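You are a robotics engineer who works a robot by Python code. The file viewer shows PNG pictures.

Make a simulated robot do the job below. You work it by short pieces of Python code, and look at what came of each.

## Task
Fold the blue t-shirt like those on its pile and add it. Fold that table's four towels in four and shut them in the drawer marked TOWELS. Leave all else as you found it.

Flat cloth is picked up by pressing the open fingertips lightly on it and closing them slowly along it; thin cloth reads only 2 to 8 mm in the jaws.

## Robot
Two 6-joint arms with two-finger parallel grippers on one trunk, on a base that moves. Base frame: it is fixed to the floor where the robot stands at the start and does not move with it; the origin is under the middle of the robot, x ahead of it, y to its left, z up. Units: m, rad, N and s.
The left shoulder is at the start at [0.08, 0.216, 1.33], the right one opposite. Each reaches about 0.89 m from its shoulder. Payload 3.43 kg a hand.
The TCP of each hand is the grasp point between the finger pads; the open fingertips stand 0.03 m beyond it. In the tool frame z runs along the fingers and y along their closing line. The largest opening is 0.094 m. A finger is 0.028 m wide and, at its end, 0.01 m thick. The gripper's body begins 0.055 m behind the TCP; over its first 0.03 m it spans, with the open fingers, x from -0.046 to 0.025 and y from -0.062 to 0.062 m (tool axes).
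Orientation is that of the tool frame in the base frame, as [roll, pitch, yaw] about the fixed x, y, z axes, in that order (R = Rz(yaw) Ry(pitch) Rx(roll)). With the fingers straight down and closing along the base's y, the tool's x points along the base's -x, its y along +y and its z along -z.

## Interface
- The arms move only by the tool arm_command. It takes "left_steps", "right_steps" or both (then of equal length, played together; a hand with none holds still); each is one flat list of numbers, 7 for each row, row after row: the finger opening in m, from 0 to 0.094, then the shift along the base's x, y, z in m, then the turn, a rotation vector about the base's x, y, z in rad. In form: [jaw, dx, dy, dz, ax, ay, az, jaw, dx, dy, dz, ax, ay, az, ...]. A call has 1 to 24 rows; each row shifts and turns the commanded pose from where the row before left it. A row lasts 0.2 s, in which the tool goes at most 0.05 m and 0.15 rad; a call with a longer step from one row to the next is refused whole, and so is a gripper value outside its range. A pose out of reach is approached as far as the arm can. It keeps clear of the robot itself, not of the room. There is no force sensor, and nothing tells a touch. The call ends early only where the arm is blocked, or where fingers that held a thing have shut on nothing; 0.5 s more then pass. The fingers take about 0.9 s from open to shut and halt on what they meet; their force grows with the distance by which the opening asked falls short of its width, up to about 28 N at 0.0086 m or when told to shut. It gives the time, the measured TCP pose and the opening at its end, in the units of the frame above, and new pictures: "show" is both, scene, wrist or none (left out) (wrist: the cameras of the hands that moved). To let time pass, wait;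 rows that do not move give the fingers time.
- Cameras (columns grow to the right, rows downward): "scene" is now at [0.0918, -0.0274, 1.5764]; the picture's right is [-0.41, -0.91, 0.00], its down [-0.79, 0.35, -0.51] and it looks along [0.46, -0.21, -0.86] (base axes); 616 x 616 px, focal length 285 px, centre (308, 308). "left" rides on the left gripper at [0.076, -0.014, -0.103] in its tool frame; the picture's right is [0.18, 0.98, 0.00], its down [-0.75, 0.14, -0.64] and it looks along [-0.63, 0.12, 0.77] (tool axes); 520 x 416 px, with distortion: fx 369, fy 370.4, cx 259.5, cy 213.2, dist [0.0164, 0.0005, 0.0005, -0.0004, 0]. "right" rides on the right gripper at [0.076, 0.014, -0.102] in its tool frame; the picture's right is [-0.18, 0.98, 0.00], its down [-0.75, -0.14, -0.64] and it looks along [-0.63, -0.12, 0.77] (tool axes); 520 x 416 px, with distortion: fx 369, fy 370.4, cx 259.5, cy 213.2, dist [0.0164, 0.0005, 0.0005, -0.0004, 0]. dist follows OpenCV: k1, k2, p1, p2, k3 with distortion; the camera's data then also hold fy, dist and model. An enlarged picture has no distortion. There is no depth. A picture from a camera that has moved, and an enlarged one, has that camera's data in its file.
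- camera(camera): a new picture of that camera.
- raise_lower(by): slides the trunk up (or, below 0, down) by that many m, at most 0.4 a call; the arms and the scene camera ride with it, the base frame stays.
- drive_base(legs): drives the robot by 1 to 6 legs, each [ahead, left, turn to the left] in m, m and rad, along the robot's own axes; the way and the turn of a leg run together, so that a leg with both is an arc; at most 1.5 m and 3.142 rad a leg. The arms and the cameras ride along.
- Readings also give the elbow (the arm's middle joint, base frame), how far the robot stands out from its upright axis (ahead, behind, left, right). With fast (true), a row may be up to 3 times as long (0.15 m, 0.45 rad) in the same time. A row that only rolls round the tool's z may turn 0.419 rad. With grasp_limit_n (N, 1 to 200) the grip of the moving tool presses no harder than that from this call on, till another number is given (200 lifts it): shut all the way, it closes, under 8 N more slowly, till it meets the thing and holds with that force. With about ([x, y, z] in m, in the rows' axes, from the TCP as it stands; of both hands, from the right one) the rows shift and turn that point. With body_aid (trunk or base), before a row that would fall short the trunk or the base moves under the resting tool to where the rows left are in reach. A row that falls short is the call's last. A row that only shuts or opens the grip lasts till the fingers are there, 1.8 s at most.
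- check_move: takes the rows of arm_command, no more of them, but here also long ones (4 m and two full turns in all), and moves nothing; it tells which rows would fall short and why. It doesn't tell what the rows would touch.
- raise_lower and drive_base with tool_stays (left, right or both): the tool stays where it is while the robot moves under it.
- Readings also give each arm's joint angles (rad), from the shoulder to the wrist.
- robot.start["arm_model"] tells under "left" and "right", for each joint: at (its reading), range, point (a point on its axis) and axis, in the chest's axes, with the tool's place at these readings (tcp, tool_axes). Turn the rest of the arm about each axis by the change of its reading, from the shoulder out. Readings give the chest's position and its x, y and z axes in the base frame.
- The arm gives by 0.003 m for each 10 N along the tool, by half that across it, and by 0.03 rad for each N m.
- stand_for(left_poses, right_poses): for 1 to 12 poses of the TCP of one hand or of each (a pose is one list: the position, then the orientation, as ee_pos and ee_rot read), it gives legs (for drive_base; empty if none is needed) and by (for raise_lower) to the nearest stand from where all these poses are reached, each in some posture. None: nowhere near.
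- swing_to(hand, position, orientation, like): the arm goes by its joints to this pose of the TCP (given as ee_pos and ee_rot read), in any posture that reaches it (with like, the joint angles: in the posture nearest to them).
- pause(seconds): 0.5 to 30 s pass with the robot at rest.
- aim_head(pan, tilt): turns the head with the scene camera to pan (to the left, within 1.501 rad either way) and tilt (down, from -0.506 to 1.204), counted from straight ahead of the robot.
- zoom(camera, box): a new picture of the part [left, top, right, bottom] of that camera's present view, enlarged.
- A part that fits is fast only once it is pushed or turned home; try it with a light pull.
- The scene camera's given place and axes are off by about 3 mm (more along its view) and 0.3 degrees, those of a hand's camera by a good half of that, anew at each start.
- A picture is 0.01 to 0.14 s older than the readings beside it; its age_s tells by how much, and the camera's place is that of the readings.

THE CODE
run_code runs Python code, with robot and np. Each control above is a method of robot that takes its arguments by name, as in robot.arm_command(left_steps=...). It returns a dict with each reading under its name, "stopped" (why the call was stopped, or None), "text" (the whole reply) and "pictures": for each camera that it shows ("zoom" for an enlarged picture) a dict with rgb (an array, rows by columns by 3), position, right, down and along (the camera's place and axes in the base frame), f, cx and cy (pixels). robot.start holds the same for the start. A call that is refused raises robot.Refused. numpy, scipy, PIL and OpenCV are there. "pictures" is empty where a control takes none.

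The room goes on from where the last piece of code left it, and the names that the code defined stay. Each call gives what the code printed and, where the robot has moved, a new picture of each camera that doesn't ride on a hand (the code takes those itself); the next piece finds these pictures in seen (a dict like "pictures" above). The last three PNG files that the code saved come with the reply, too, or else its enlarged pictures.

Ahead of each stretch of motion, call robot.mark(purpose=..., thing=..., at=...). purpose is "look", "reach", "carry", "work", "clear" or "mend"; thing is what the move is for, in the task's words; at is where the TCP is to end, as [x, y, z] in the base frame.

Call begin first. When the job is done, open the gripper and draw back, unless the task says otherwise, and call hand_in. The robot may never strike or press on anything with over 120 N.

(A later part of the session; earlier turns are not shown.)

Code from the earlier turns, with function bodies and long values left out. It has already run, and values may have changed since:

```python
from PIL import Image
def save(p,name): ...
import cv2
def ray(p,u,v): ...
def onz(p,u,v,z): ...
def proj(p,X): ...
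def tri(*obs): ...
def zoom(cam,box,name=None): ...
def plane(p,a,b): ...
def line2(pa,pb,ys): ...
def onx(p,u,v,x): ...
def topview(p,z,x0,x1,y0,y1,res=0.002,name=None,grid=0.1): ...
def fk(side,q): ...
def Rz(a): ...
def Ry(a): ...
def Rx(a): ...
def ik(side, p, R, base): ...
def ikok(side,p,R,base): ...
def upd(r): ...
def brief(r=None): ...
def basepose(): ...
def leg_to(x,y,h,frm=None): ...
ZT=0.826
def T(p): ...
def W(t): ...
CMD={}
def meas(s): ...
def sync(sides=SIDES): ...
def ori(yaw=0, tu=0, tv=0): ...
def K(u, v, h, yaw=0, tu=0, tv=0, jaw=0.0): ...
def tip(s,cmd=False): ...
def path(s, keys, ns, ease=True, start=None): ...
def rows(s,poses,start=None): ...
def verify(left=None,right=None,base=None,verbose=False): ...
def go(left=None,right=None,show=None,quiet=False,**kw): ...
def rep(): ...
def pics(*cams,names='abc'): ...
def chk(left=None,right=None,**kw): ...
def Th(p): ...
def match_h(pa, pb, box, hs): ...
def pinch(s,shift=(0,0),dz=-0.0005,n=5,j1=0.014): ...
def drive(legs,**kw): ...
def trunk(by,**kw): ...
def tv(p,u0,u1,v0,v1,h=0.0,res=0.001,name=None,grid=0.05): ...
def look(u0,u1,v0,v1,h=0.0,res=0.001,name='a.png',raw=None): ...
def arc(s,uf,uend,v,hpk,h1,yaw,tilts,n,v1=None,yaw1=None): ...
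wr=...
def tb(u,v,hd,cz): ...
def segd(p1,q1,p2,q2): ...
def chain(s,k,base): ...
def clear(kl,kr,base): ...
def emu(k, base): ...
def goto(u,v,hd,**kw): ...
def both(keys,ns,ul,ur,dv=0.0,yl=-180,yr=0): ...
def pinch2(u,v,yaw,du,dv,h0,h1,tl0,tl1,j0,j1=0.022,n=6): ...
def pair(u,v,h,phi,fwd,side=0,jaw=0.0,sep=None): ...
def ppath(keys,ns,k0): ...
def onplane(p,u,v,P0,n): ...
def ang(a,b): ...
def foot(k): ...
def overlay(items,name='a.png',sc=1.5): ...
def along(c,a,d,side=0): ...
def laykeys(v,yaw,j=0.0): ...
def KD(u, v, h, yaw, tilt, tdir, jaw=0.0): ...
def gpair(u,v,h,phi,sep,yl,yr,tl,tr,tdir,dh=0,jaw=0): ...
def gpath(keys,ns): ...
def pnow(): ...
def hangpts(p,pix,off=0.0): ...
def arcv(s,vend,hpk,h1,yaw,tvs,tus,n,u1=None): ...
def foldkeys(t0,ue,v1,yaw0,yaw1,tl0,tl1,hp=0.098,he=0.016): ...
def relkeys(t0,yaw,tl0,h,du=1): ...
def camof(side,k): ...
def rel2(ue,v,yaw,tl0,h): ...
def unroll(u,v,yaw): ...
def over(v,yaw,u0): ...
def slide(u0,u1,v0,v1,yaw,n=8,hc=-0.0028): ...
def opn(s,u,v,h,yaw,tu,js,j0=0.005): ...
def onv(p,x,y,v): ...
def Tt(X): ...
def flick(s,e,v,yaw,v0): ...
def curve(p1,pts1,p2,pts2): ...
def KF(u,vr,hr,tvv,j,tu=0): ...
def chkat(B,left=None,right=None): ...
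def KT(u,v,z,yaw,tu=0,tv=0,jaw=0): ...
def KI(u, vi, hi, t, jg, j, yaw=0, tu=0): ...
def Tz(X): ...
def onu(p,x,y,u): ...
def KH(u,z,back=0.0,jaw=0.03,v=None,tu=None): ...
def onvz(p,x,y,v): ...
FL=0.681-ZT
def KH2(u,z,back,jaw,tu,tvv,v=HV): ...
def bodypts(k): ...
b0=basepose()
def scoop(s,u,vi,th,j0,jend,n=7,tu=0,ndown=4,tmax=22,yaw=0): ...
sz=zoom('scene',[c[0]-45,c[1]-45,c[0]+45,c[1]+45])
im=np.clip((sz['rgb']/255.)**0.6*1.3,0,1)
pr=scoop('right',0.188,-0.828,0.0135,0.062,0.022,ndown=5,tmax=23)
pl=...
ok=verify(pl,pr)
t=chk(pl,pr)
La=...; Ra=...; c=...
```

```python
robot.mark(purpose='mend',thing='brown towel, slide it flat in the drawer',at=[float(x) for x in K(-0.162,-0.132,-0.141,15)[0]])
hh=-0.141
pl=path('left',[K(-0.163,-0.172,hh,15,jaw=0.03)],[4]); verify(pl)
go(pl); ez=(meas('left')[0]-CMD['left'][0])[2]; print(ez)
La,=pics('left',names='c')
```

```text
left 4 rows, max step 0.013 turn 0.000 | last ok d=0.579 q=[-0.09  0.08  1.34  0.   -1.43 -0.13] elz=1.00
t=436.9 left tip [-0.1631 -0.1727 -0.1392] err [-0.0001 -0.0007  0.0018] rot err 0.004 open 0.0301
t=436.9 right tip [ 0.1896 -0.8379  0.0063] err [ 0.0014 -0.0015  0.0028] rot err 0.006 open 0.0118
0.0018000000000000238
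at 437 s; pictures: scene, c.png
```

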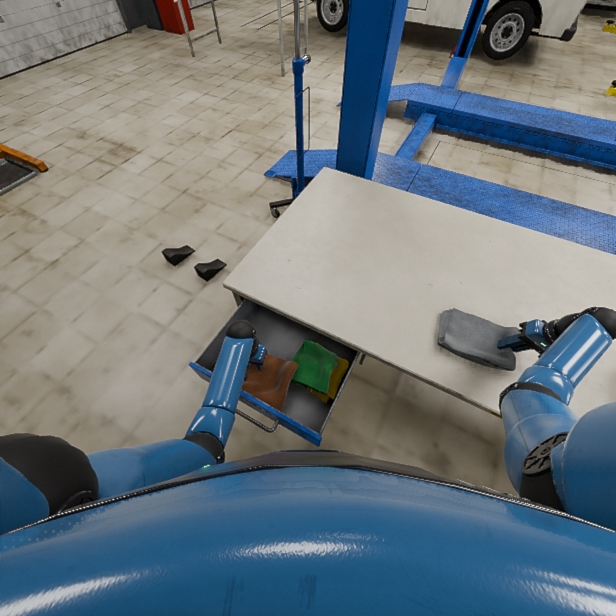

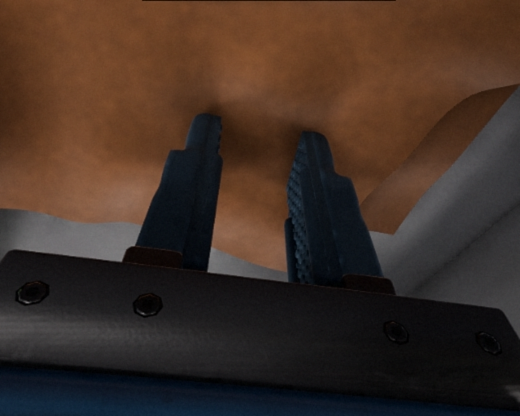

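```python
p1=path('left',[K(-0.161,-0.133,-0.1415,15,jaw=0.03)],[5])
p2=path('left',[K(-0.163,-0.133,-0.09,16,jaw=0.03),K(-0.19,-0.10,0.0,20,tu=3,tv=3,jaw=0.03),K(-0.30,0.06,0.035,28,tu=4,tv=10,jaw=0.02)],[2,3,6],start=p1[-1])
ok=verify(p1+p2); t=chk(p1+p2)
if ok and 'short' not in t:
    go(p1)
    La,=pics('left',names='c')
    robot.mark(purpose='clear',thing='brown towel',at=[float(x) for x in p2[-1][0]])
    go(p2)
    z=look(-0.32,0.05,-0.52,0.0,FL+0.015,0.0007,'a.png',raw='b.png')
```

```text
left 16 rows, max step 0.043 turn 0.037 | last ok d=0.472 q=[ 0.56  0.12  1.84 -0.03 -1.78 -0.56] elz=1.01
check: every row is in reach
t=438.1 left tip [-0.1605 -0.1343 -0.1391] err [ 0.0005 -0.0012  0.0024] rot err 0.004 open 0.0301
t=438.1 right tip [ 0.1897 -0.8378  0.0063] err [ 0.0016 -0.0014  0.0028] rot err 0.006 open 0.0118
t=441.1 left tip [-0.3006  0.0592  0.0355] err [-0.0007 -0.0009  0.0005] rot err 0.004 open 0.0202
t=441.1 right tip [ 0.1897 -0.8378  0.0063] err [ 0.0016 -0.0014  0.0028] rot err 0.006 open 0.0118
at 441 s; pictures: scene, c.png, b.png, a.png
```

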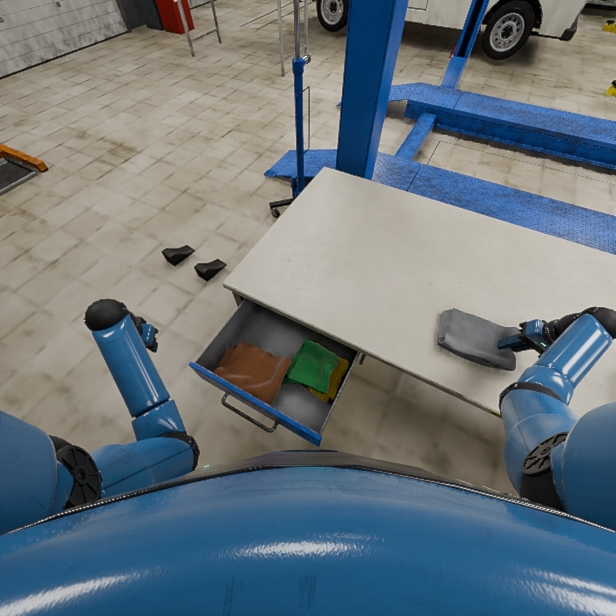

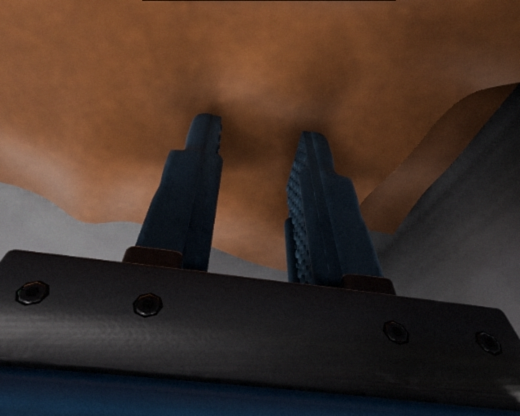

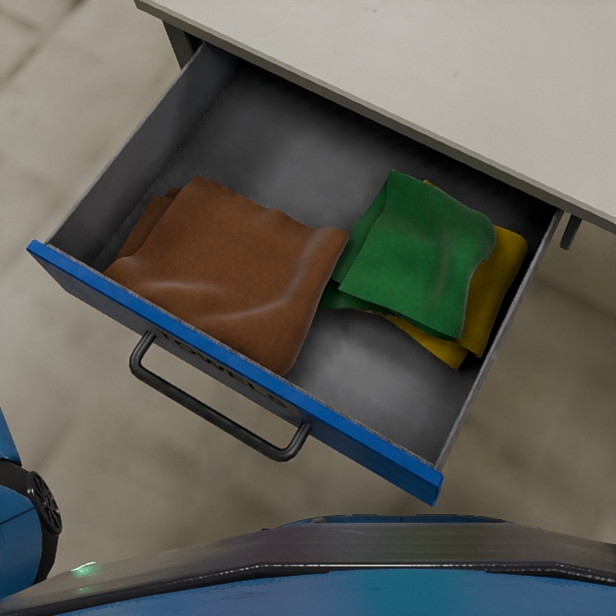

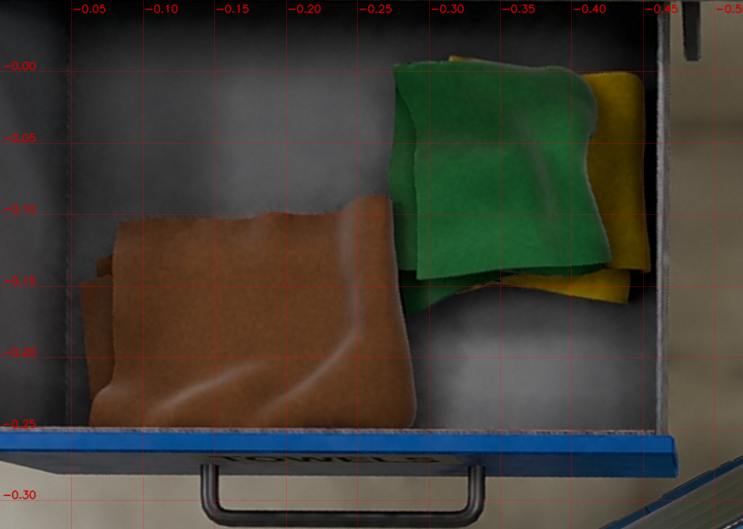

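```python
pr=path('right',[K(0.19,-0.815,0.065,0,tv=20,tu=4),K(0.20,-0.75,0.165,0,tv=16,tu=17),K(0.185,-0.60,0.21,0,tv=17,tu=22),K(0.08,-0.37,0.218,0,tv=24,tu=17),K(-0.07,-0.22,0.215,0,tv=25,tu=9),K(-0.16,-0.12,0.17,0,tv=21,tu=2),K(-0.172,-0.092,FL+0.265,0,tv=19,tu=0)],[3,4,4,6,5,4,2])
ok=verify(None,pr); t=chk(None,pr); print(min(clear(CMD['left'],x,b0) for x in pr))
if ok and 'short' not in t:
    robot.mark(purpose='carry',thing='grey towel, into the TOWELS drawer',at=[float(x) for x in K(-0.176,-0.255,FL+0.06,0,tv=22)[0]])
    go(None,pr)
    La,Ra=wr('c.png')
    S,=pics('scene',names='a')
    c=proj(S,W([-0.17,-0.12,0.8])[None])[0]
    sz=zoom('scene',[c[0]-60,c[1]-60,c[0]+60,c[1]+60],'b.png')
```

```text
right 28 rows, max step 0.045 turn 0.061 | last ok d=0.579 q=[-0.83  0.61  1.34 -0.08 -1.63 -1.34] elz=1.08
check: every row is in reach
0.20001240926452513
t=448.5 left tip [-0.2997  0.0591  0.0352] err [ 0.0002 -0.0009  0.0002] rot err 0.004 open 0.0202
t=448.5 right tip [-0.1709 -0.0918  0.1196] err [ 0.0011  0.0001 -0.0005] rot err 0.006 open 0.0109
at 450 s; pictures: scene, c.png, a.png, b.png
```

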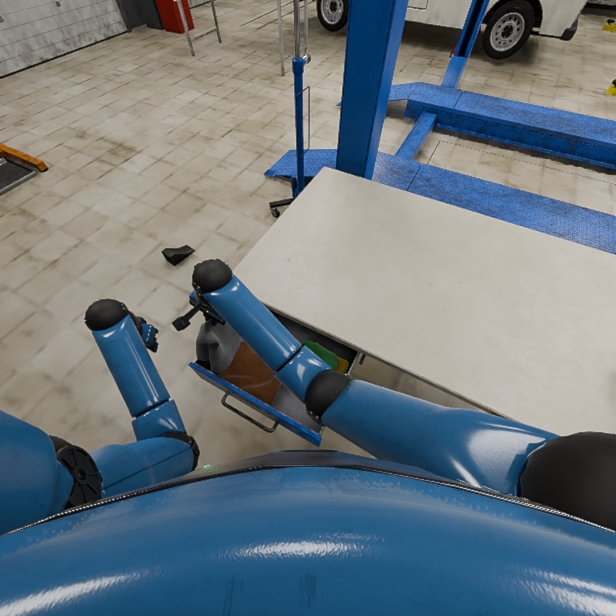

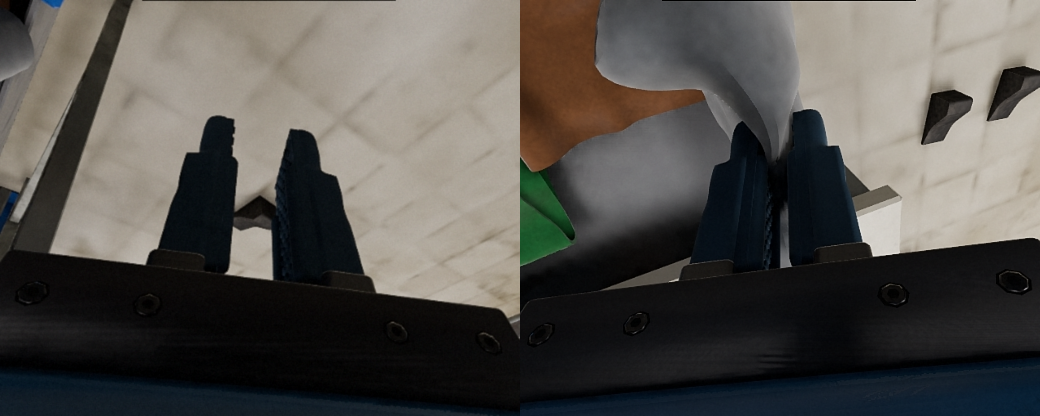

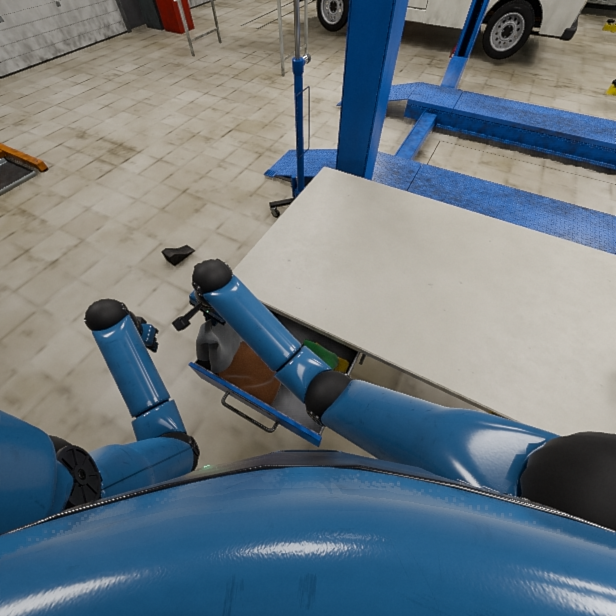

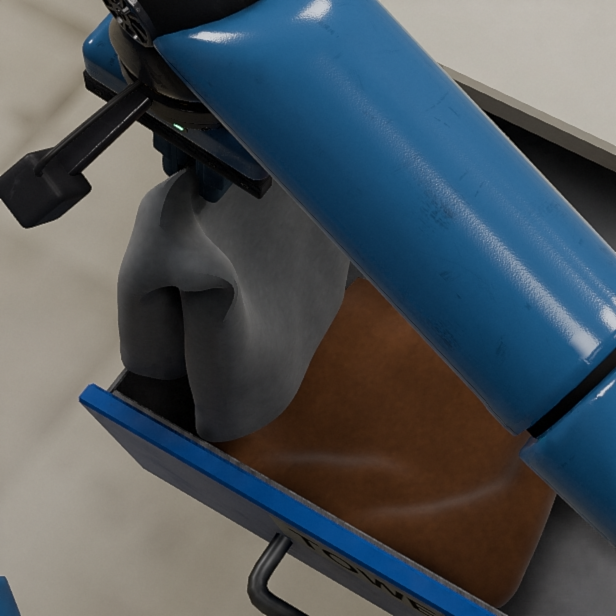

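```python
for u in(-0.23,-0.25): print(onu(sz,150,378,u),onu(sz,215,441,u))
for zz in(0.71,0.73,0.75): print(zz,[np.round(T(onz(sz,x,y,zz))[:2],3) for x,y in((350,280),(300,390),(215,441),(150,378))])
pr=path('right',[K(-0.168,-0.074,FL+0.236,0,tv=22),K(-0.168,-0.086,FL+0.212,0,tv=24),K(-0.168,-0.128,FL+0.182,0,tv=27),K(-0.170,-0.185,FL+0.125,0,tv=31),K(-0.173,-0.238,FL+0.074,0,tv=31),K(-0.174,-0.258,FL+0.06,0,tv=24)],[2,2,2,3,3,3])
ok=verify(None,pr); t=chk(None,pr); print(min(clear(CMD['left'],x,b0) for x in pr))
if ok and 'short' not in t:
    go(None,pr)
    La,Ra=wr('c.png')
    c=proj(S,W([-0.16,-0.22,0.72])[None])[0]
    sz=zoom('scene',[c[0]-65,c[1]-65,c[0]+65,c[1]+65],'b.png')
```

```text
[-0.23   -0.0005  0.6888] [-0.23   -0.0234  0.5973]
[-0.25   -0.0622  0.803 ] [-0.25   -0.0822  0.7229]
0.71 [array([-0.114, -0.086]), array([-0.195, -0.103]), array([-0.248, -0.076]), array([-0.234, -0.012])]
0.73 [array([-0.12 , -0.095]), array([-0.199, -0.112]), array([-0.251, -0.085]), array([-0.237, -0.023])]
0.75 [array([-0.127, -0.105]), array([-0.203, -0.121]), array([-0.254, -0.095]), array([-0.241, -0.034])]
right 15 rows, max step 0.031 turn 0.043 | last ok d=0.547 q=[-0.71  0.04  1.51 -0.16 -1.16 -1.16] elz=1.00
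check: every row is in reach
0.19652264815569187
t=453.1 left tip [-0.2998  0.059   0.0353] err [ 0.0001 -0.001   0.0003] rot err 0.004 open 0.0202
t=453.1 right tip [-0.1724 -0.2573 -0.0856] err [ 0.0016  0.0007 -0.0006] rot err 0.003 open 0.0106
at 453 s; pictures: scene, c.png, b.png
```

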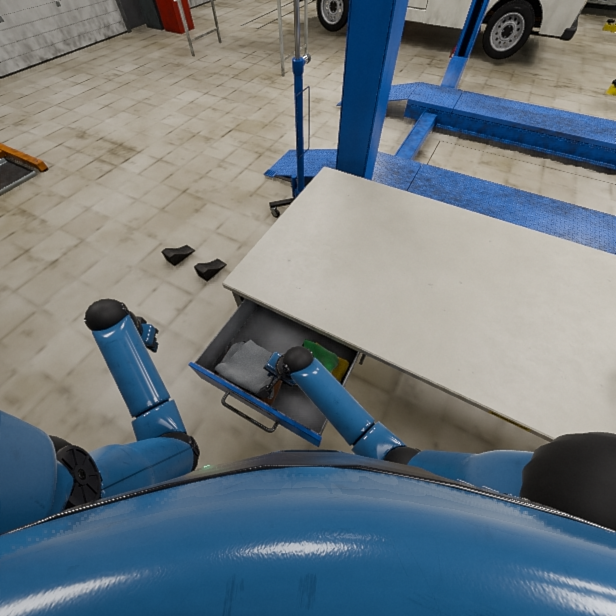

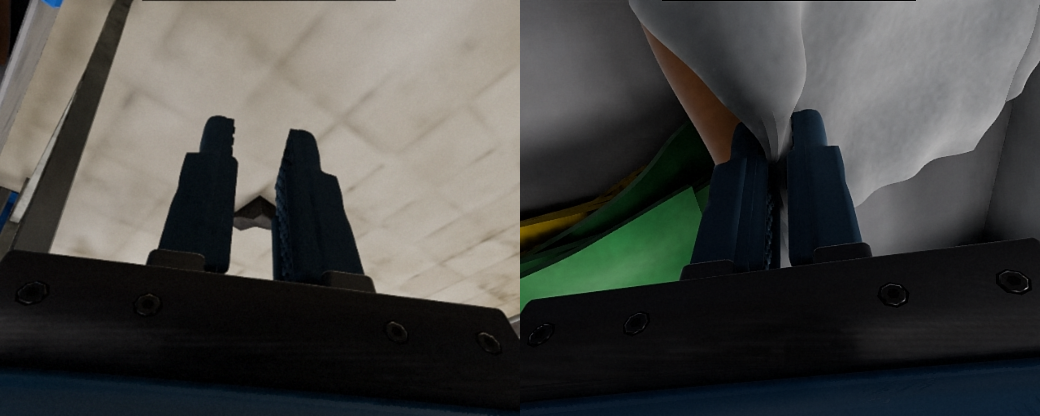

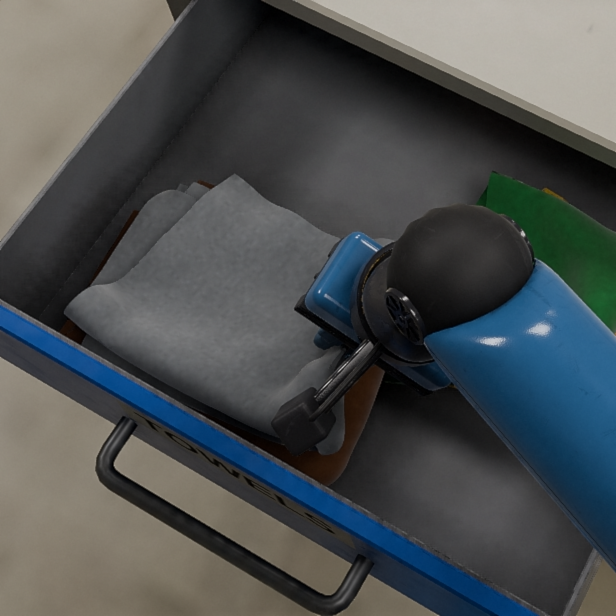

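```python
p1=[K(-0.174,-0.263,FL+0.059,0,tv=22,jaw=0.028),K(-0.174,-0.268,FL+0.062,0,tv=20,jaw=0.046),K(-0.174,-0.272,FL+0.07,0,tv=18,jaw=0.054)]
p2=path('right',[K(-0.168,-0.295,FL+0.135,2,tv=14,tu=4,jaw=0.06),K(-0.12,-0.42,0.045,10,tv=12,tu=14,jaw=0.075),K(-0.03,-0.60,0.075,22,tv=8,tu=26,jaw=0.09)],[3,4,6],start=p1[-1])
ok=verify(None,p1+p2); t=chk(None,p1+p2)
if ok and 'short' not in t:
    robot.mark(purpose='clear',thing='grey towel',at=[float(x) for x in p2[-1][0]])
    go(None,p1+p2)
    La,Ra=wr('c.png')
    z=look(-0.34,0.05,-0.52,0.0,FL+0.03,0.0007,'a.png',raw='b.png')
```

```text
right 16 rows, max step 0.044 turn 0.067 | last ok d=0.312 q=[ 0.14 -0.43  2.42  0.02 -1.51  0.07] elz=1.02
check: every row is in reach
t=456.8 left tip [-0.2998  0.059   0.0353] err [ 0.0001 -0.001   0.0003] rot err 0.004 open 0.0202
t=456.8 right tip [-0.0289 -0.6005  0.0753] err [ 0.0011 -0.0005  0.0003] rot err 0.003 open 0.0886
at 457 s; pictures: scene, c.png, b.png, a.png
```

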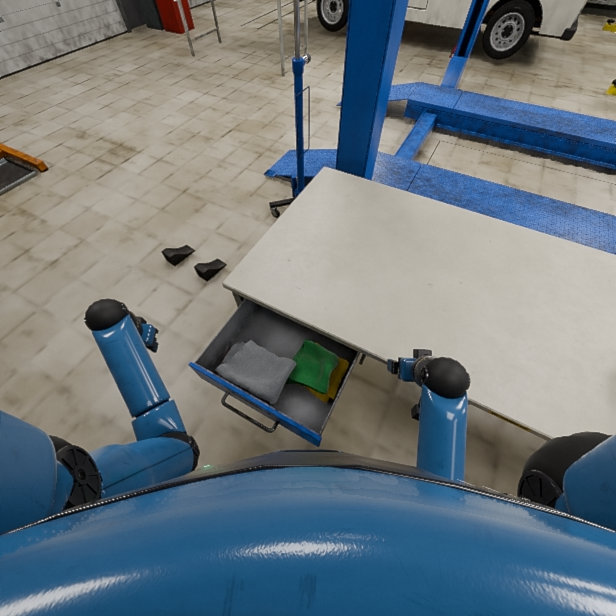

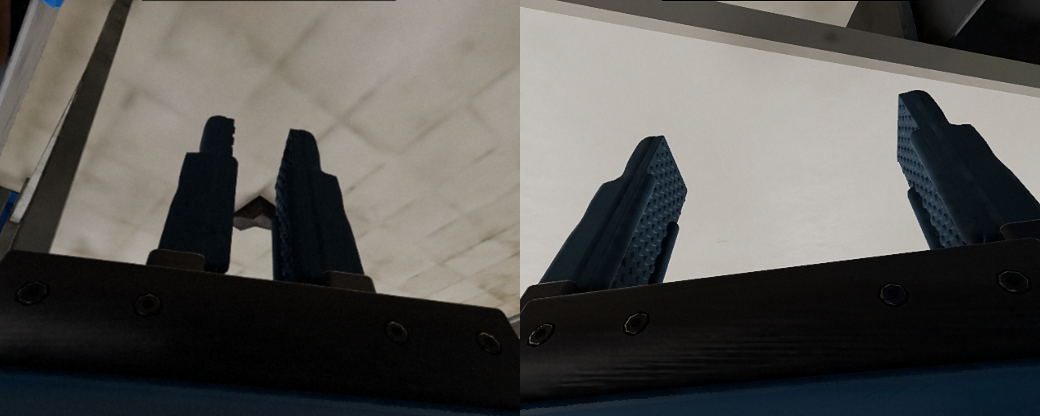

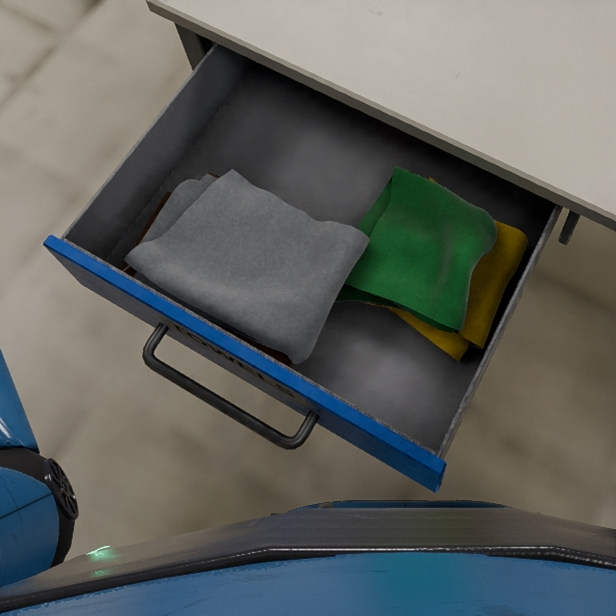

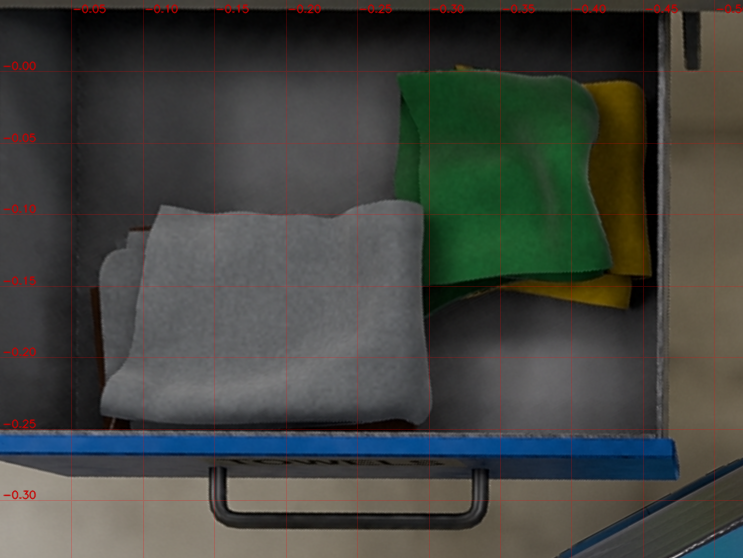

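```python
HV2=-0.275; TU2=30
def KG(u,back=0.0,jaw=0.03,z=0.7277,tu=TU2,tvv=0): return KH2(u,z,back,jaw,tu,tvv,v=HV2)
print([np.round(T(onz(z,x,y,0.729)),4) for x,y in((170,372),(220,405),(275,438))])
p1=path('left',[K(-0.265,-0.09,0.03,-12,tu=10,tv=6,jaw=0.025),K(-0.285,-0.225,0.01,-62,tu=18,tv=2,jaw=0.03)],[6,7])
p2=path('left',[K(-0.325,-0.272,-0.035,-86,tu=26,jaw=0.03),KG(-0.321,0.04)],[4,2],start=p1[-1])
p3=path('left',[KG(-0.321,0.0)],[3],start=p2[-1])
p4=path('left',[KG(-0.037,0.0,0.0)],[4],start=p3[-1],ease=False)
verify(p1+p2+p3); t=chk(p1+p2+p3)
print(chkat(b0,[p1[5],p1[-1],p2[-1],p3[-1]]+p4)); print([ikok('left',k[0],k[1],b0) for k in (p2[-1],p3[-1],p4[-1])], min(clear(x,CMD['right'],b0) for x in p1+p2+p3+p4))
```

```text
[array([-0.3147, -0.1926,  0.729 ]), array([-0.3172, -0.2543,  0.729 ]), array([-0.3175, -0.3178,  0.729 ])]
left 22 rows, max step 0.030 turn 0.134 | last ok d=0.453 q=[-0.01 -0.68  1.92  0.33 -0.79 -2.22] elz=1.05
check: every row is in reach
every row is in reach
['ok d=0.415 q=[ 0.1  -0.76  2.06  0.37 -0.88 -2.33] elz=1.07', 'ok d=0.453 q=[-0.02 -0.68  1.92  0.32 -0.79 -2.21] elz=1.05', 'ok d=0.575 q=[-0.38  0.06  1.36  0.07 -0.9  -1.71] elz=1.00'] 0.3486731486104857
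at 457 s; pictures: scene
```

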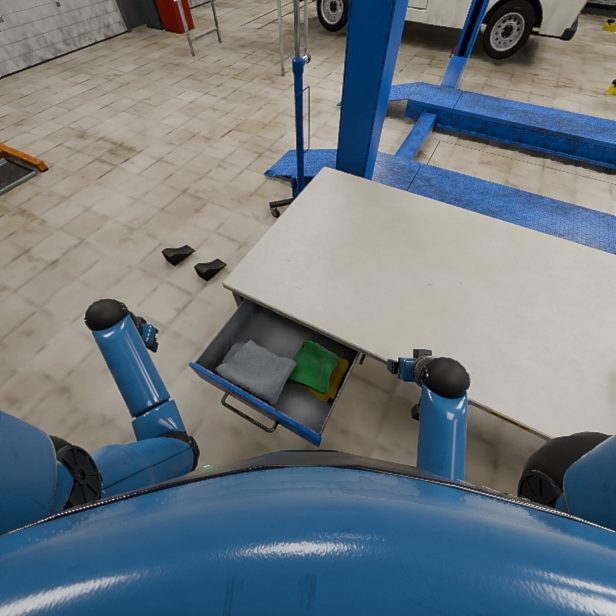

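```python
zs=z
p1=path('left',[K(-0.283,-0.06,0.03,-3,tu=9,tv=6,jaw=0.03),K(-0.29,-0.165,0.02,-36,tu=15,tv=4,jaw=0.034)],[5,6])
ok=verify(p1); t=chk(p1)
if ok and 'short' not in t:
    robot.mark(purpose='reach',thing='handle of the TOWELS drawer',at=[float(x) for x in KG(-0.321)[0]])
    go(p1)
    La,=pics('left',names='c')
    im=cv2.resize(La['rgb'],None,fx=2,fy=2,interpolation=cv2.INTER_CUBIC); Image.fromarray((np.clip((im/255.)**0.7*1.15,0,1)*255).astype(np.uint8)).save('c.png')
    im=cv2.resize(zs['rgb'],None,fx=1.5,fy=1.5,interpolation=cv2.INTER_CUBIC); Image.fromarray((np.clip((im/255.)**0.7*1.15,0,1)*255).astype(np.uint8)).save('b.png')
```

```text
left 11 rows, max step 0.028 turn 0.118 | last ok d=0.355 q=[ 0.22 -0.4   2.27  0.11 -1.63 -1.3 ] elz=1.01
check: every row is in reach
t=459.5 left tip [-0.2897 -0.1661  0.0204] err [ 0.0003 -0.0012  0.0004] rot err 0.003 open 0.0336
t=459.5 right tip [-0.0289 -0.6002  0.0751] err [ 0.0012 -0.0001  0.0001] rot err 0.004 open 0.0886
at 460 s; pictures: scene, c.png, b.png
```

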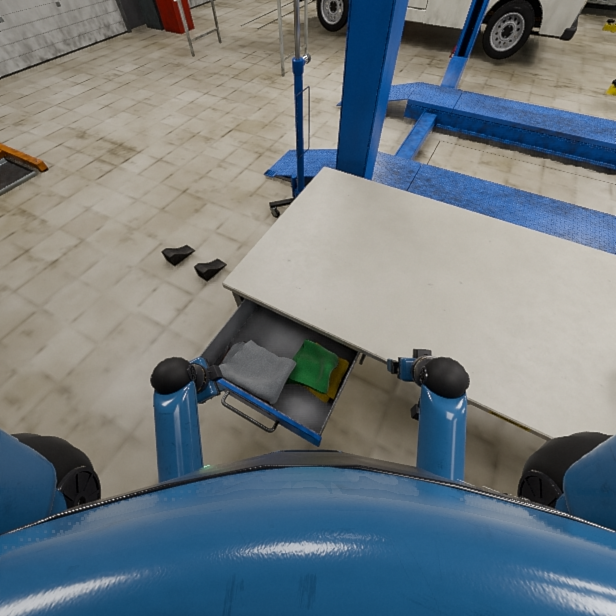

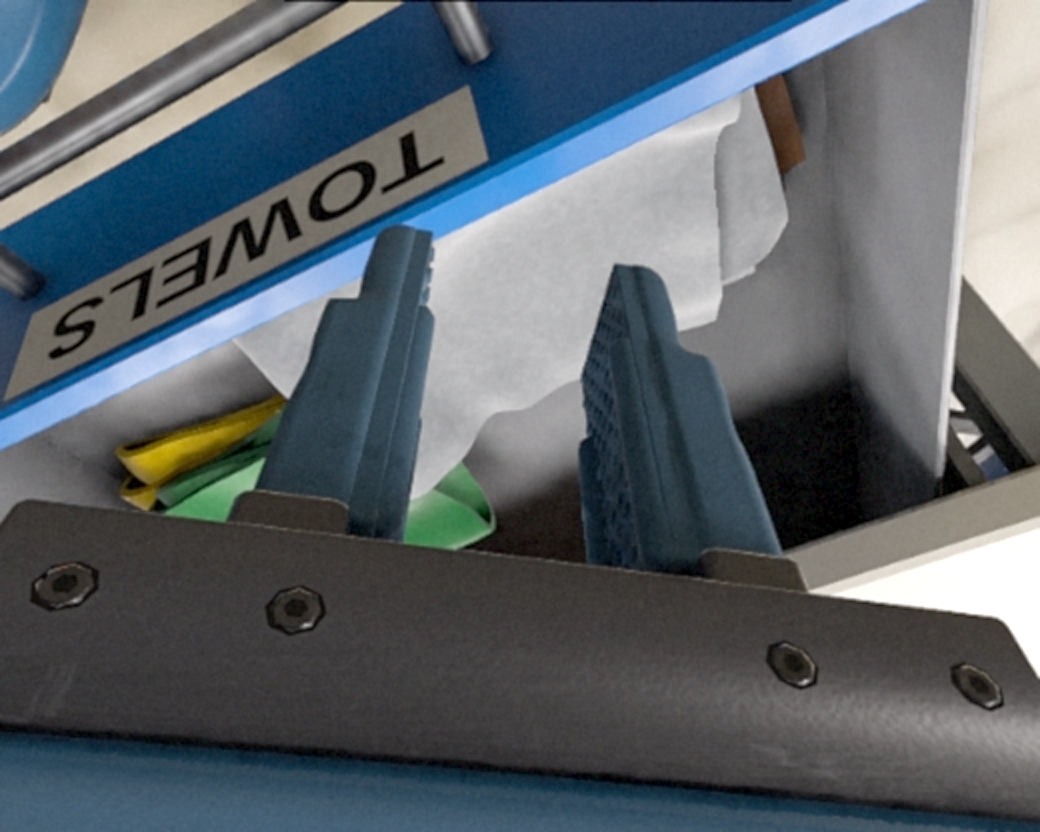

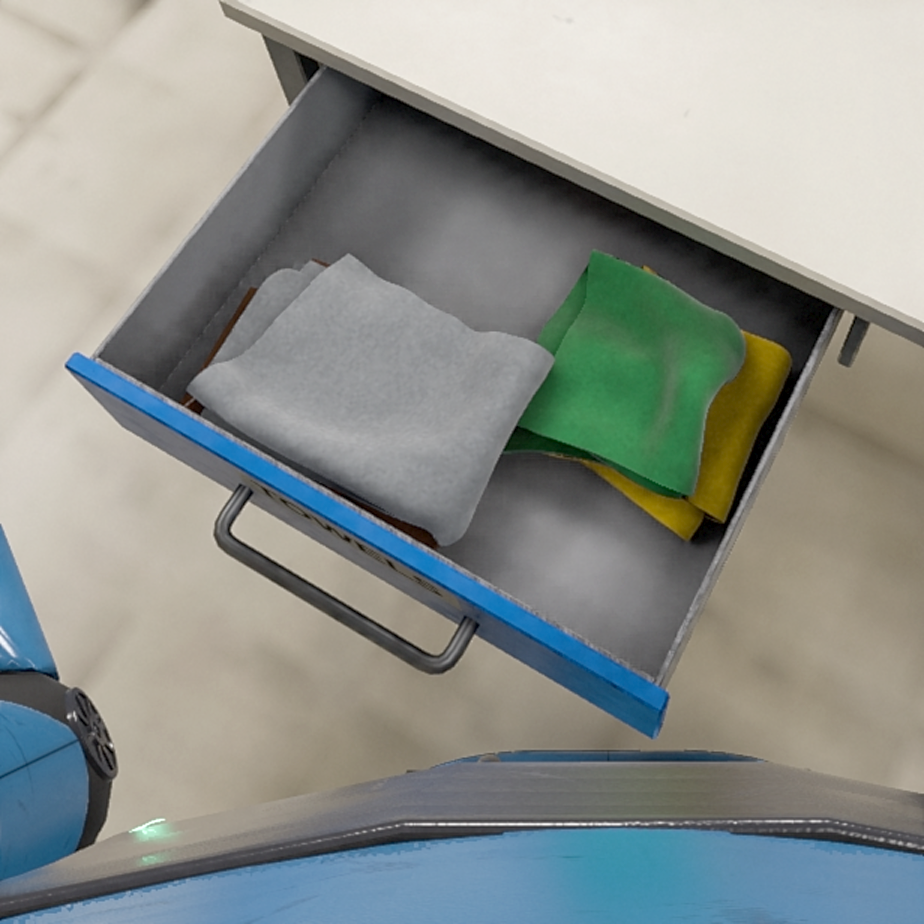

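```python
f=lambda a,b:Tz(tri((La,a[0]/2,a[1]/2),(zs,b[0]/1.5,b[1]/1.5)))
print('grey far-left top corner',f((717,320),(349,254)))
print('grey near-left corner',f((741,100),(188,386)))
print('green far-left corner',f((494,530),(593,251)))
print('yellow near fold',f((116,452),(691,540)))
print('left post root',f((476,52),(243,490)),'right post root',f((32,285),(470,622)))
print('grey far edge / fold (h above table)'); curve(La,[(285,191),(248,207),(235,226),(222,239),(209,248)],zs,[(233,169),(265,190),(318,221),(335,221),(358,229),(369,239)])
print('grey fold'); curve(La,[(118,172),(130,184),(142,198)],zs,[(369,239),(345,283),(325,320),(310,355)])
print('bar',[np.round(T(onz(La,x/2,y/2,0.728)),4) for x,y in((10,172),(150,85),(280,12))])
```

```text
grey far-left top corner (array([-0.0927, -0.1131,  0.7062]), [0.0011, 0.0011])
grey near-left corner (array([-0.2457, -0.0942,  0.7598]), [0.0004, 0.0004])
green far-left corner (array([-0.009 , -0.2828,  0.7228]), [0.001, 0.001])
yellow near fold (array([-0.1576, -0.4402,  0.6792]), [0.0016, 0.0016])
left post root (array([-0.283 , -0.1604,  0.7326]), [0.0008, 0.0008]) right post root (array([-0.2829, -0.3391,  0.7267]), [0.001, 0.001])
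grey far edge / fold (h above table)
   (array([-0.0998, -0.1946, -0.1152]), [0.0003, 0.0003])
   (array([-0.1024, -0.2366, -0.1123]), [0.0001, 0.0001])
   (array([-0.0985, -0.2564, -0.0987]), [0.0001, 0.0001])
   (array([-0.101 , -0.2717, -0.0871]), [0.0003, 0.0003])
   (array([-0.1008, -0.288 , -0.0831]), [0.0, 0.0])
grey fold
   (array([-0.2204, -0.3039, -0.1029]), [0.0003, 0.0003])
   (array([-0.2067, -0.3028, -0.0993]), [0.0002, 0.0002])
   (array([-0.191 , -0.3024, -0.0945]), [0.0002, 0.0002])
bar [array([-0.3182, -0.3069,  0.728 ]), array([-0.3191, -0.251 ,  0.728 ]), array([-0.318 , -0.2056,  0.728 ])]
at 460 s; pictures: none, as the robot has not moved
```

```python
UB=-0.3188
p2=path('left',[K(-0.305,-0.25,-0.005,-68,tu=22,tv=1,jaw=0.034),K(-0.328,-0.273,-0.05,-87,tu=28,jaw=0.034),KG(UB,0.03,0.034),KG(UB,0.0,0.034)],[6,4,2,3])
p2+=[(p2[-1][0],p2[-1][1],0.0)]
ok=verify(p2); t=chk(p2)
for k in p2[6:]:
    F=foot(k); print(np.round(T(k[0]+0.03*k[1][:,2]),3),'max u',round(max(T(x)[0] for f_ in F for x in f_),3))
if ok and 'short' not in t:
    go(p2)
    La,=pics('left',names='c')
```

```text
left 16 rows, max step 0.022 turn 0.101 | last ok d=0.453 q=[-0.02 -0.67  1.92  0.32 -0.79 -2.21] elz=1.05
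check: every row is in reach
[-0.31  -0.258  0.813] max u -0.283
[-0.319 -0.265  0.802] max u -0.292
[-0.326 -0.27   0.789] max u -0.3
[-0.328 -0.273  0.774] max u -0.304
[-0.327 -0.275  0.752] max u -0.303
[-0.325 -0.275  0.736] max u -0.301
[-0.32  -0.275  0.724] max u -0.297
[-0.314 -0.275  0.715] max u -0.291
[-0.31  -0.275  0.713] max u -0.287
[-0.31  -0.275  0.713] max u -0.302
t=463.7 left tip [-0.3113 -0.2759 -0.1132] err [-0.0009 -0.0009 -0.0002] rot err 0.007 open 0.0115
t=463.7 right tip [-0.0293 -0.5998  0.0754] err [0.0007 0.0003 0.0004] rot err 0.004 open 0.0886
at 464 s; pictures: scene, c.png
```

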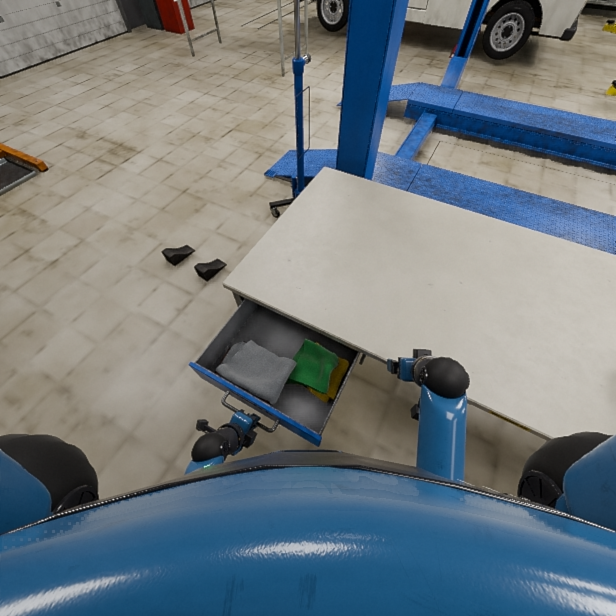

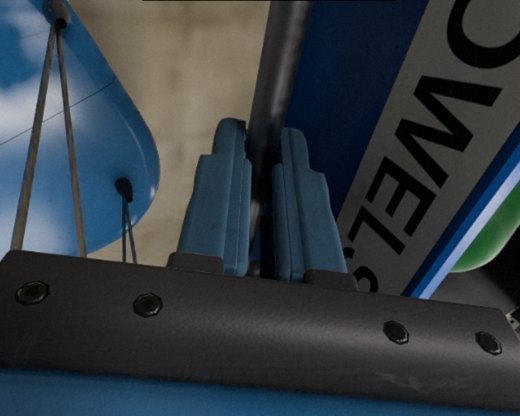

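```python
n=18; s_=np.arange(1,n+1)/n; fr_=0.5-0.5*np.cos(np.pi*s_); fr_=0.8*fr_+0.2*s_
pl=[KG(UB+(-0.036-UB)*x,0.0,0.0) for x in fr_]
ok=verify(pl); t=chk(pl)
if ok and 'short' not in t:
    robot.mark(purpose='work',thing='TOWELS drawer, push shut',at=[float(x) for x in pl[-1][0]])
    go(pl)
    La,=pics('left',names='c')
    c=proj(seen['scene'],W([0,-0.26,0.75])[None])[0]
    sz=zoom('scene',[c[0]-75,c[1]-75,c[0]+75,c[1]+75],'b.png')
```

```text
left 18 rows, max step 0.023 turn 0.000 | last ok d=0.576 q=[-0.38  0.06  1.36  0.07 -0.9  -1.71] elz=1.00
check: every row is in reach
t=467.8 left tip [-0.0268 -0.2786 -0.1132] err [ 0.0008 -0.0035 -0.0002] rot err 0.007 open 0.0115
t=467.8 right tip [-0.0282 -0.6006  0.0748] err [ 0.0018 -0.0005 -0.0002] rot err 0.005 open 0.0886
at 468 s; pictures: scene, c.png, b.png
```

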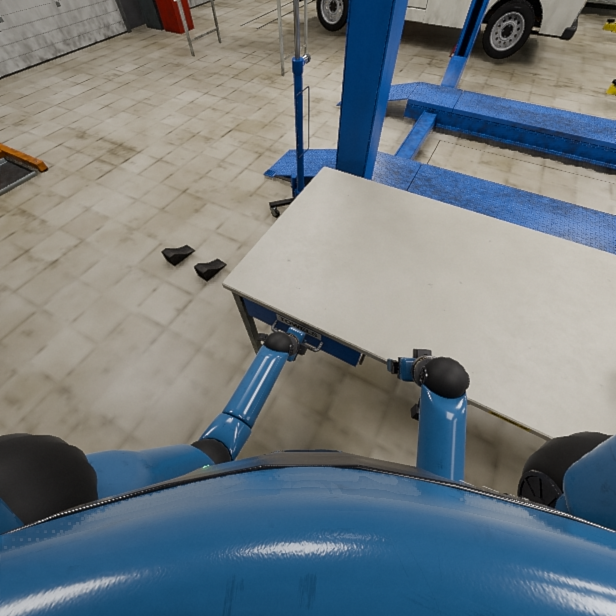

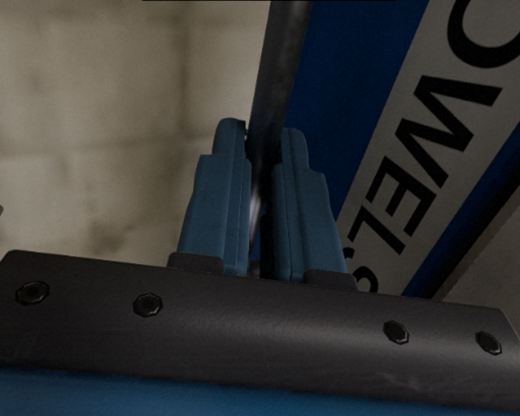

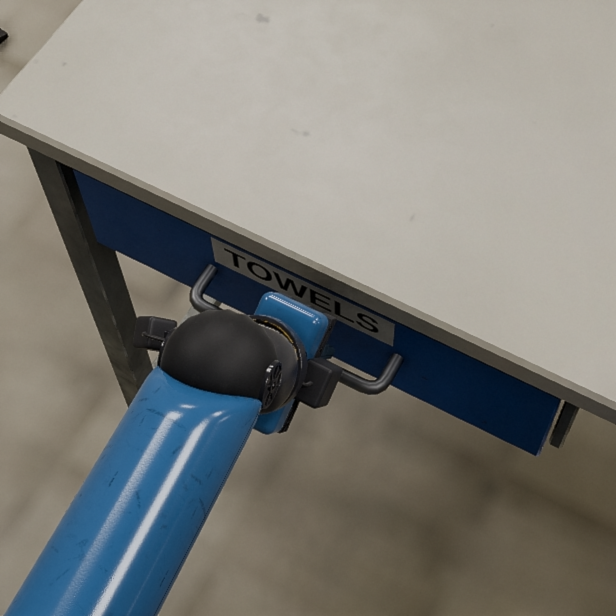

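```python
HV2=-0.2775
u0=tip('left')[0]
pl=[KG(u,0.0,0.0) for u in(-0.034,-0.032,-0.030)]
verify(pl); go(pl); print('moved',tip('left')[0]-u0)
sz=zoom('scene',[c[0]-75,c[1]-75,c[0]+75,c[1]+75],'b.png')
La,=pics('left',names='c')
```

```text
left 3 rows, max step 0.003 turn 0.000 | last ok d=0.579 q=[-0.38  0.07  1.34  0.07 -0.9  -1.7 ] elz=1.00
t=468.6 left tip [-0.0265 -0.2786 -0.1133] err [-0.0048 -0.001  -0.0002] rot err 0.010 open 0.0115
t=468.6 right tip [-0.0301 -0.5999  0.0756] err [-0.      0.0002  0.0006] rot err 0.004 open 0.0886
moved 0.00029513879505769364
at 469 s; pictures: scene, b.png, c.png
```

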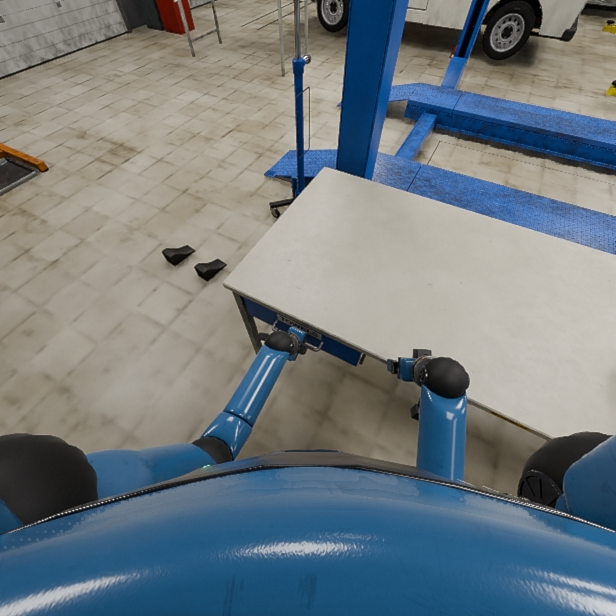

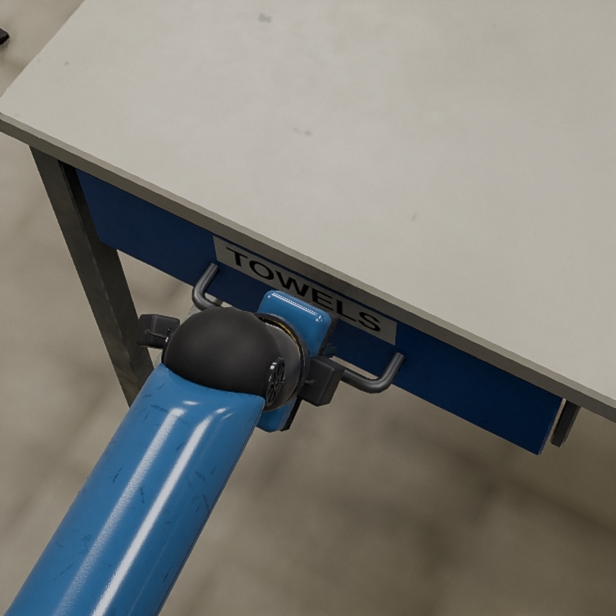

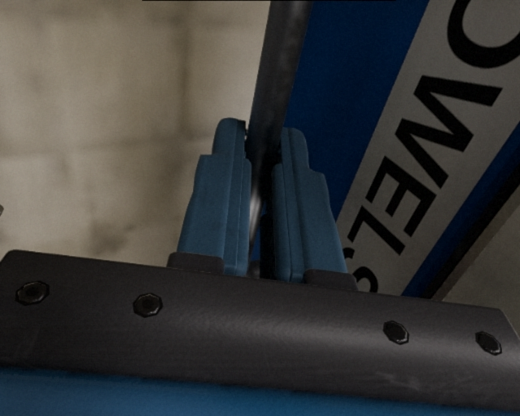

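```python
pl=[KG(-0.0345,0.0,0.02),KG(-0.035,0.001,0.029)]
pl+=path('left',[KG(-0.035,0.03,0.029),K(-0.10,-0.26,-0.03,-85,tu=29,jaw=0.045),K(-0.19,-0.20,0.02,-70,tu=24,jaw=0.09)],[3,3,5],start=pl[-1])
ok=verify(pl); t=chk(pl)
if ok and 'short' not in t:
    robot.mark(purpose='clear',thing='handle of the TOWELS drawer',at=[float(x) for x in pl[-1][0]])
    go(pl)
    S,=pics('scene',names='a')
    sz=zoom('scene',[c[0]-75,c[1]-75,c[0]+75,c[1]+75],'b.png')
    La,Ra=wr('c.png')
```

```text
left 13 rows, max step 0.034 turn 0.060 | last ok d=0.393 q=[-0.01 -0.27  2.14  0.19 -1.5  -1.67] elz=1.00
check: every row is in reach
t=471.6 left tip [-0.1896 -0.2016  0.0208] err [ 0.0003 -0.0015  0.0007] rot err 0.008 open 0.0902
t=471.6 right tip [-0.029  -0.6002  0.0751] err [ 0.0011 -0.0001  0.0001] rot err 0.004 open 0.0886
at 472 s; pictures: scene, a.png, b.png, c.png
```

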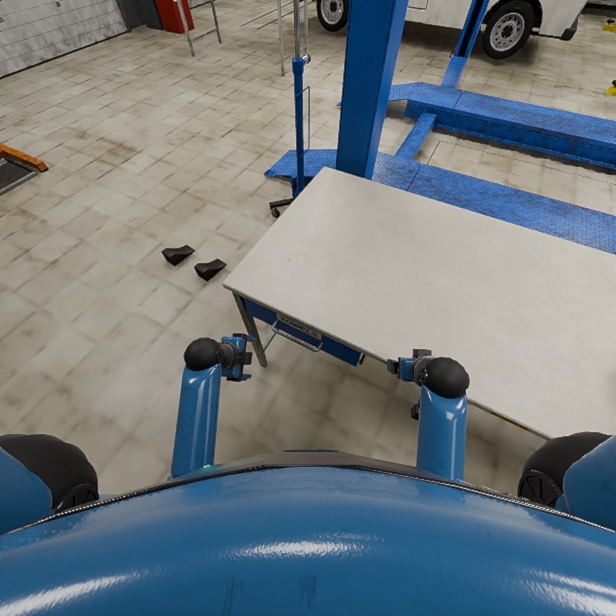

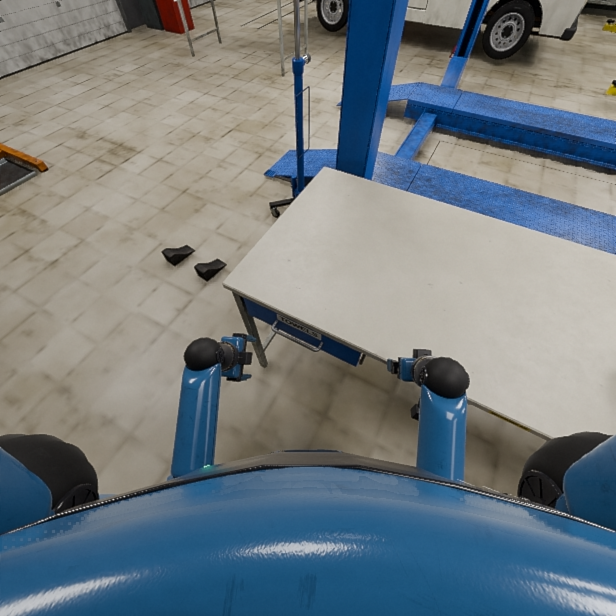

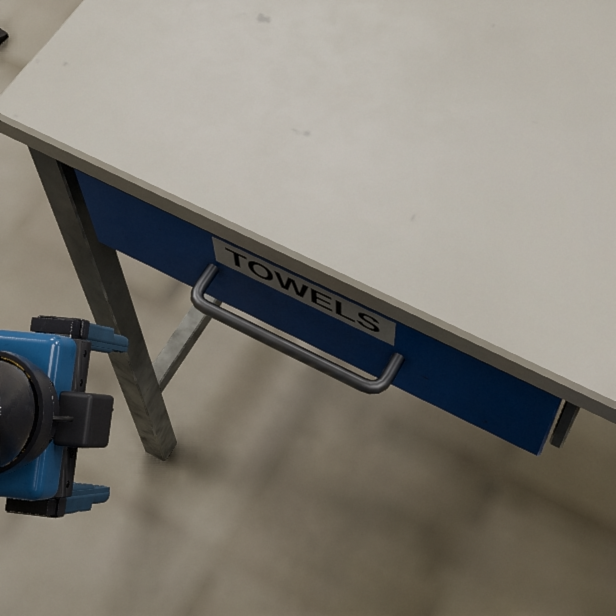

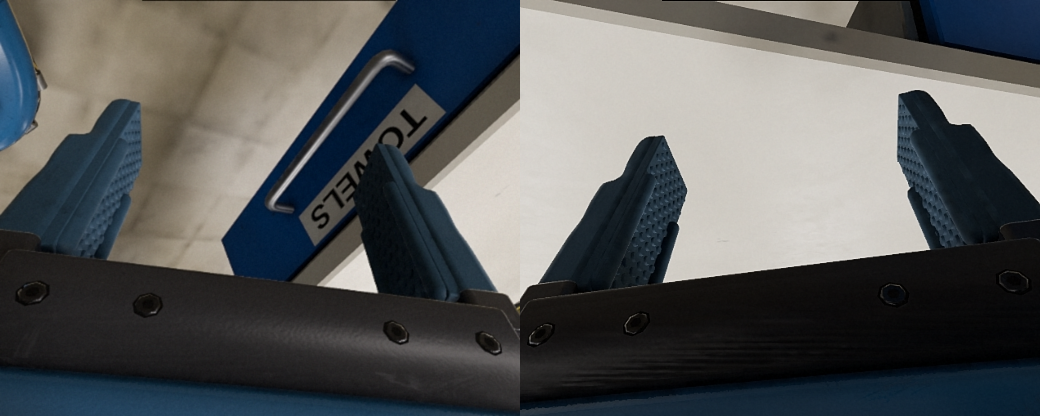

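```python
print('post roots',Tz(tri((La,411,69),(sz,213,268))),Tz(tri((La,291,210),(sz,398,358))))
robot.mark(purpose='look',thing='blue t-shirt on its pile',at=[float(x) for x in CMD['right'][0]])
r=upd(robot.aim_head(pan=-1.05,tilt=0.85))
S=r['pictures']['scene']; c2=proj(S,W([0.19,-1.32,0.88])[None])[0]; print(c2)
sz=zoom('scene',[c2[0]-85,c2[1]-85,c2[0]+85,c2[1]+85],'b.png')
```

```text
post roots (array([ 0.0045, -0.1621,  0.7286]), [0.0014, 0.0014]) (array([ 0.0019, -0.3422,  0.7294]), [0.0016, 0.0016])
[388.8696 263.8675]
at 473 s; pictures: scene, b.png
```

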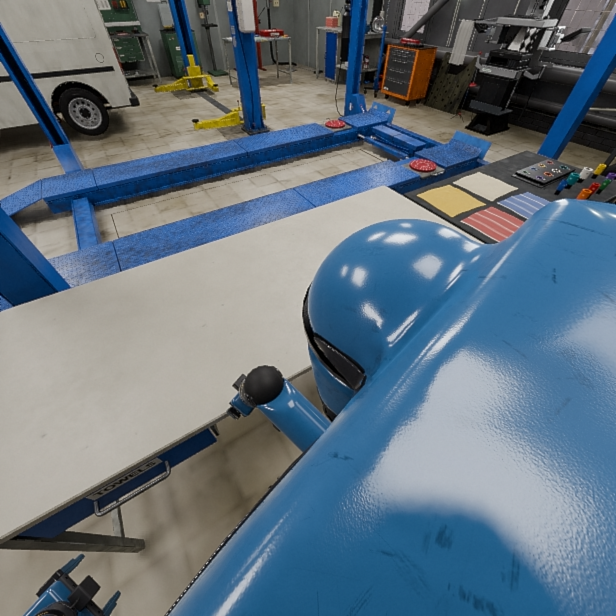

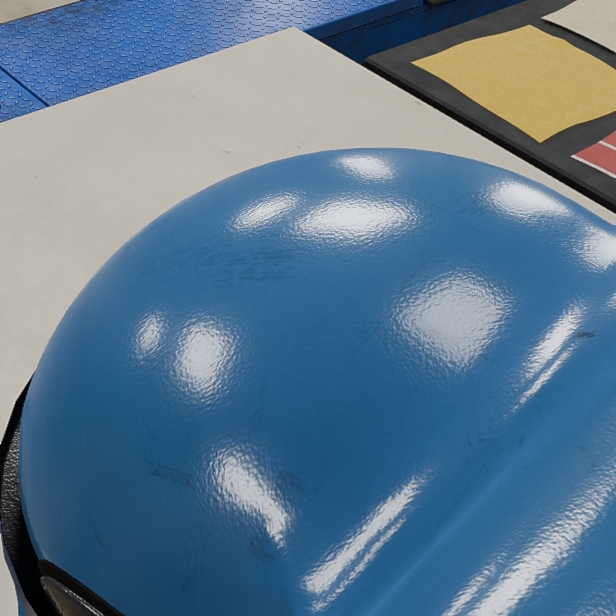

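Request:
hand_in()

```text
Handed in.
```

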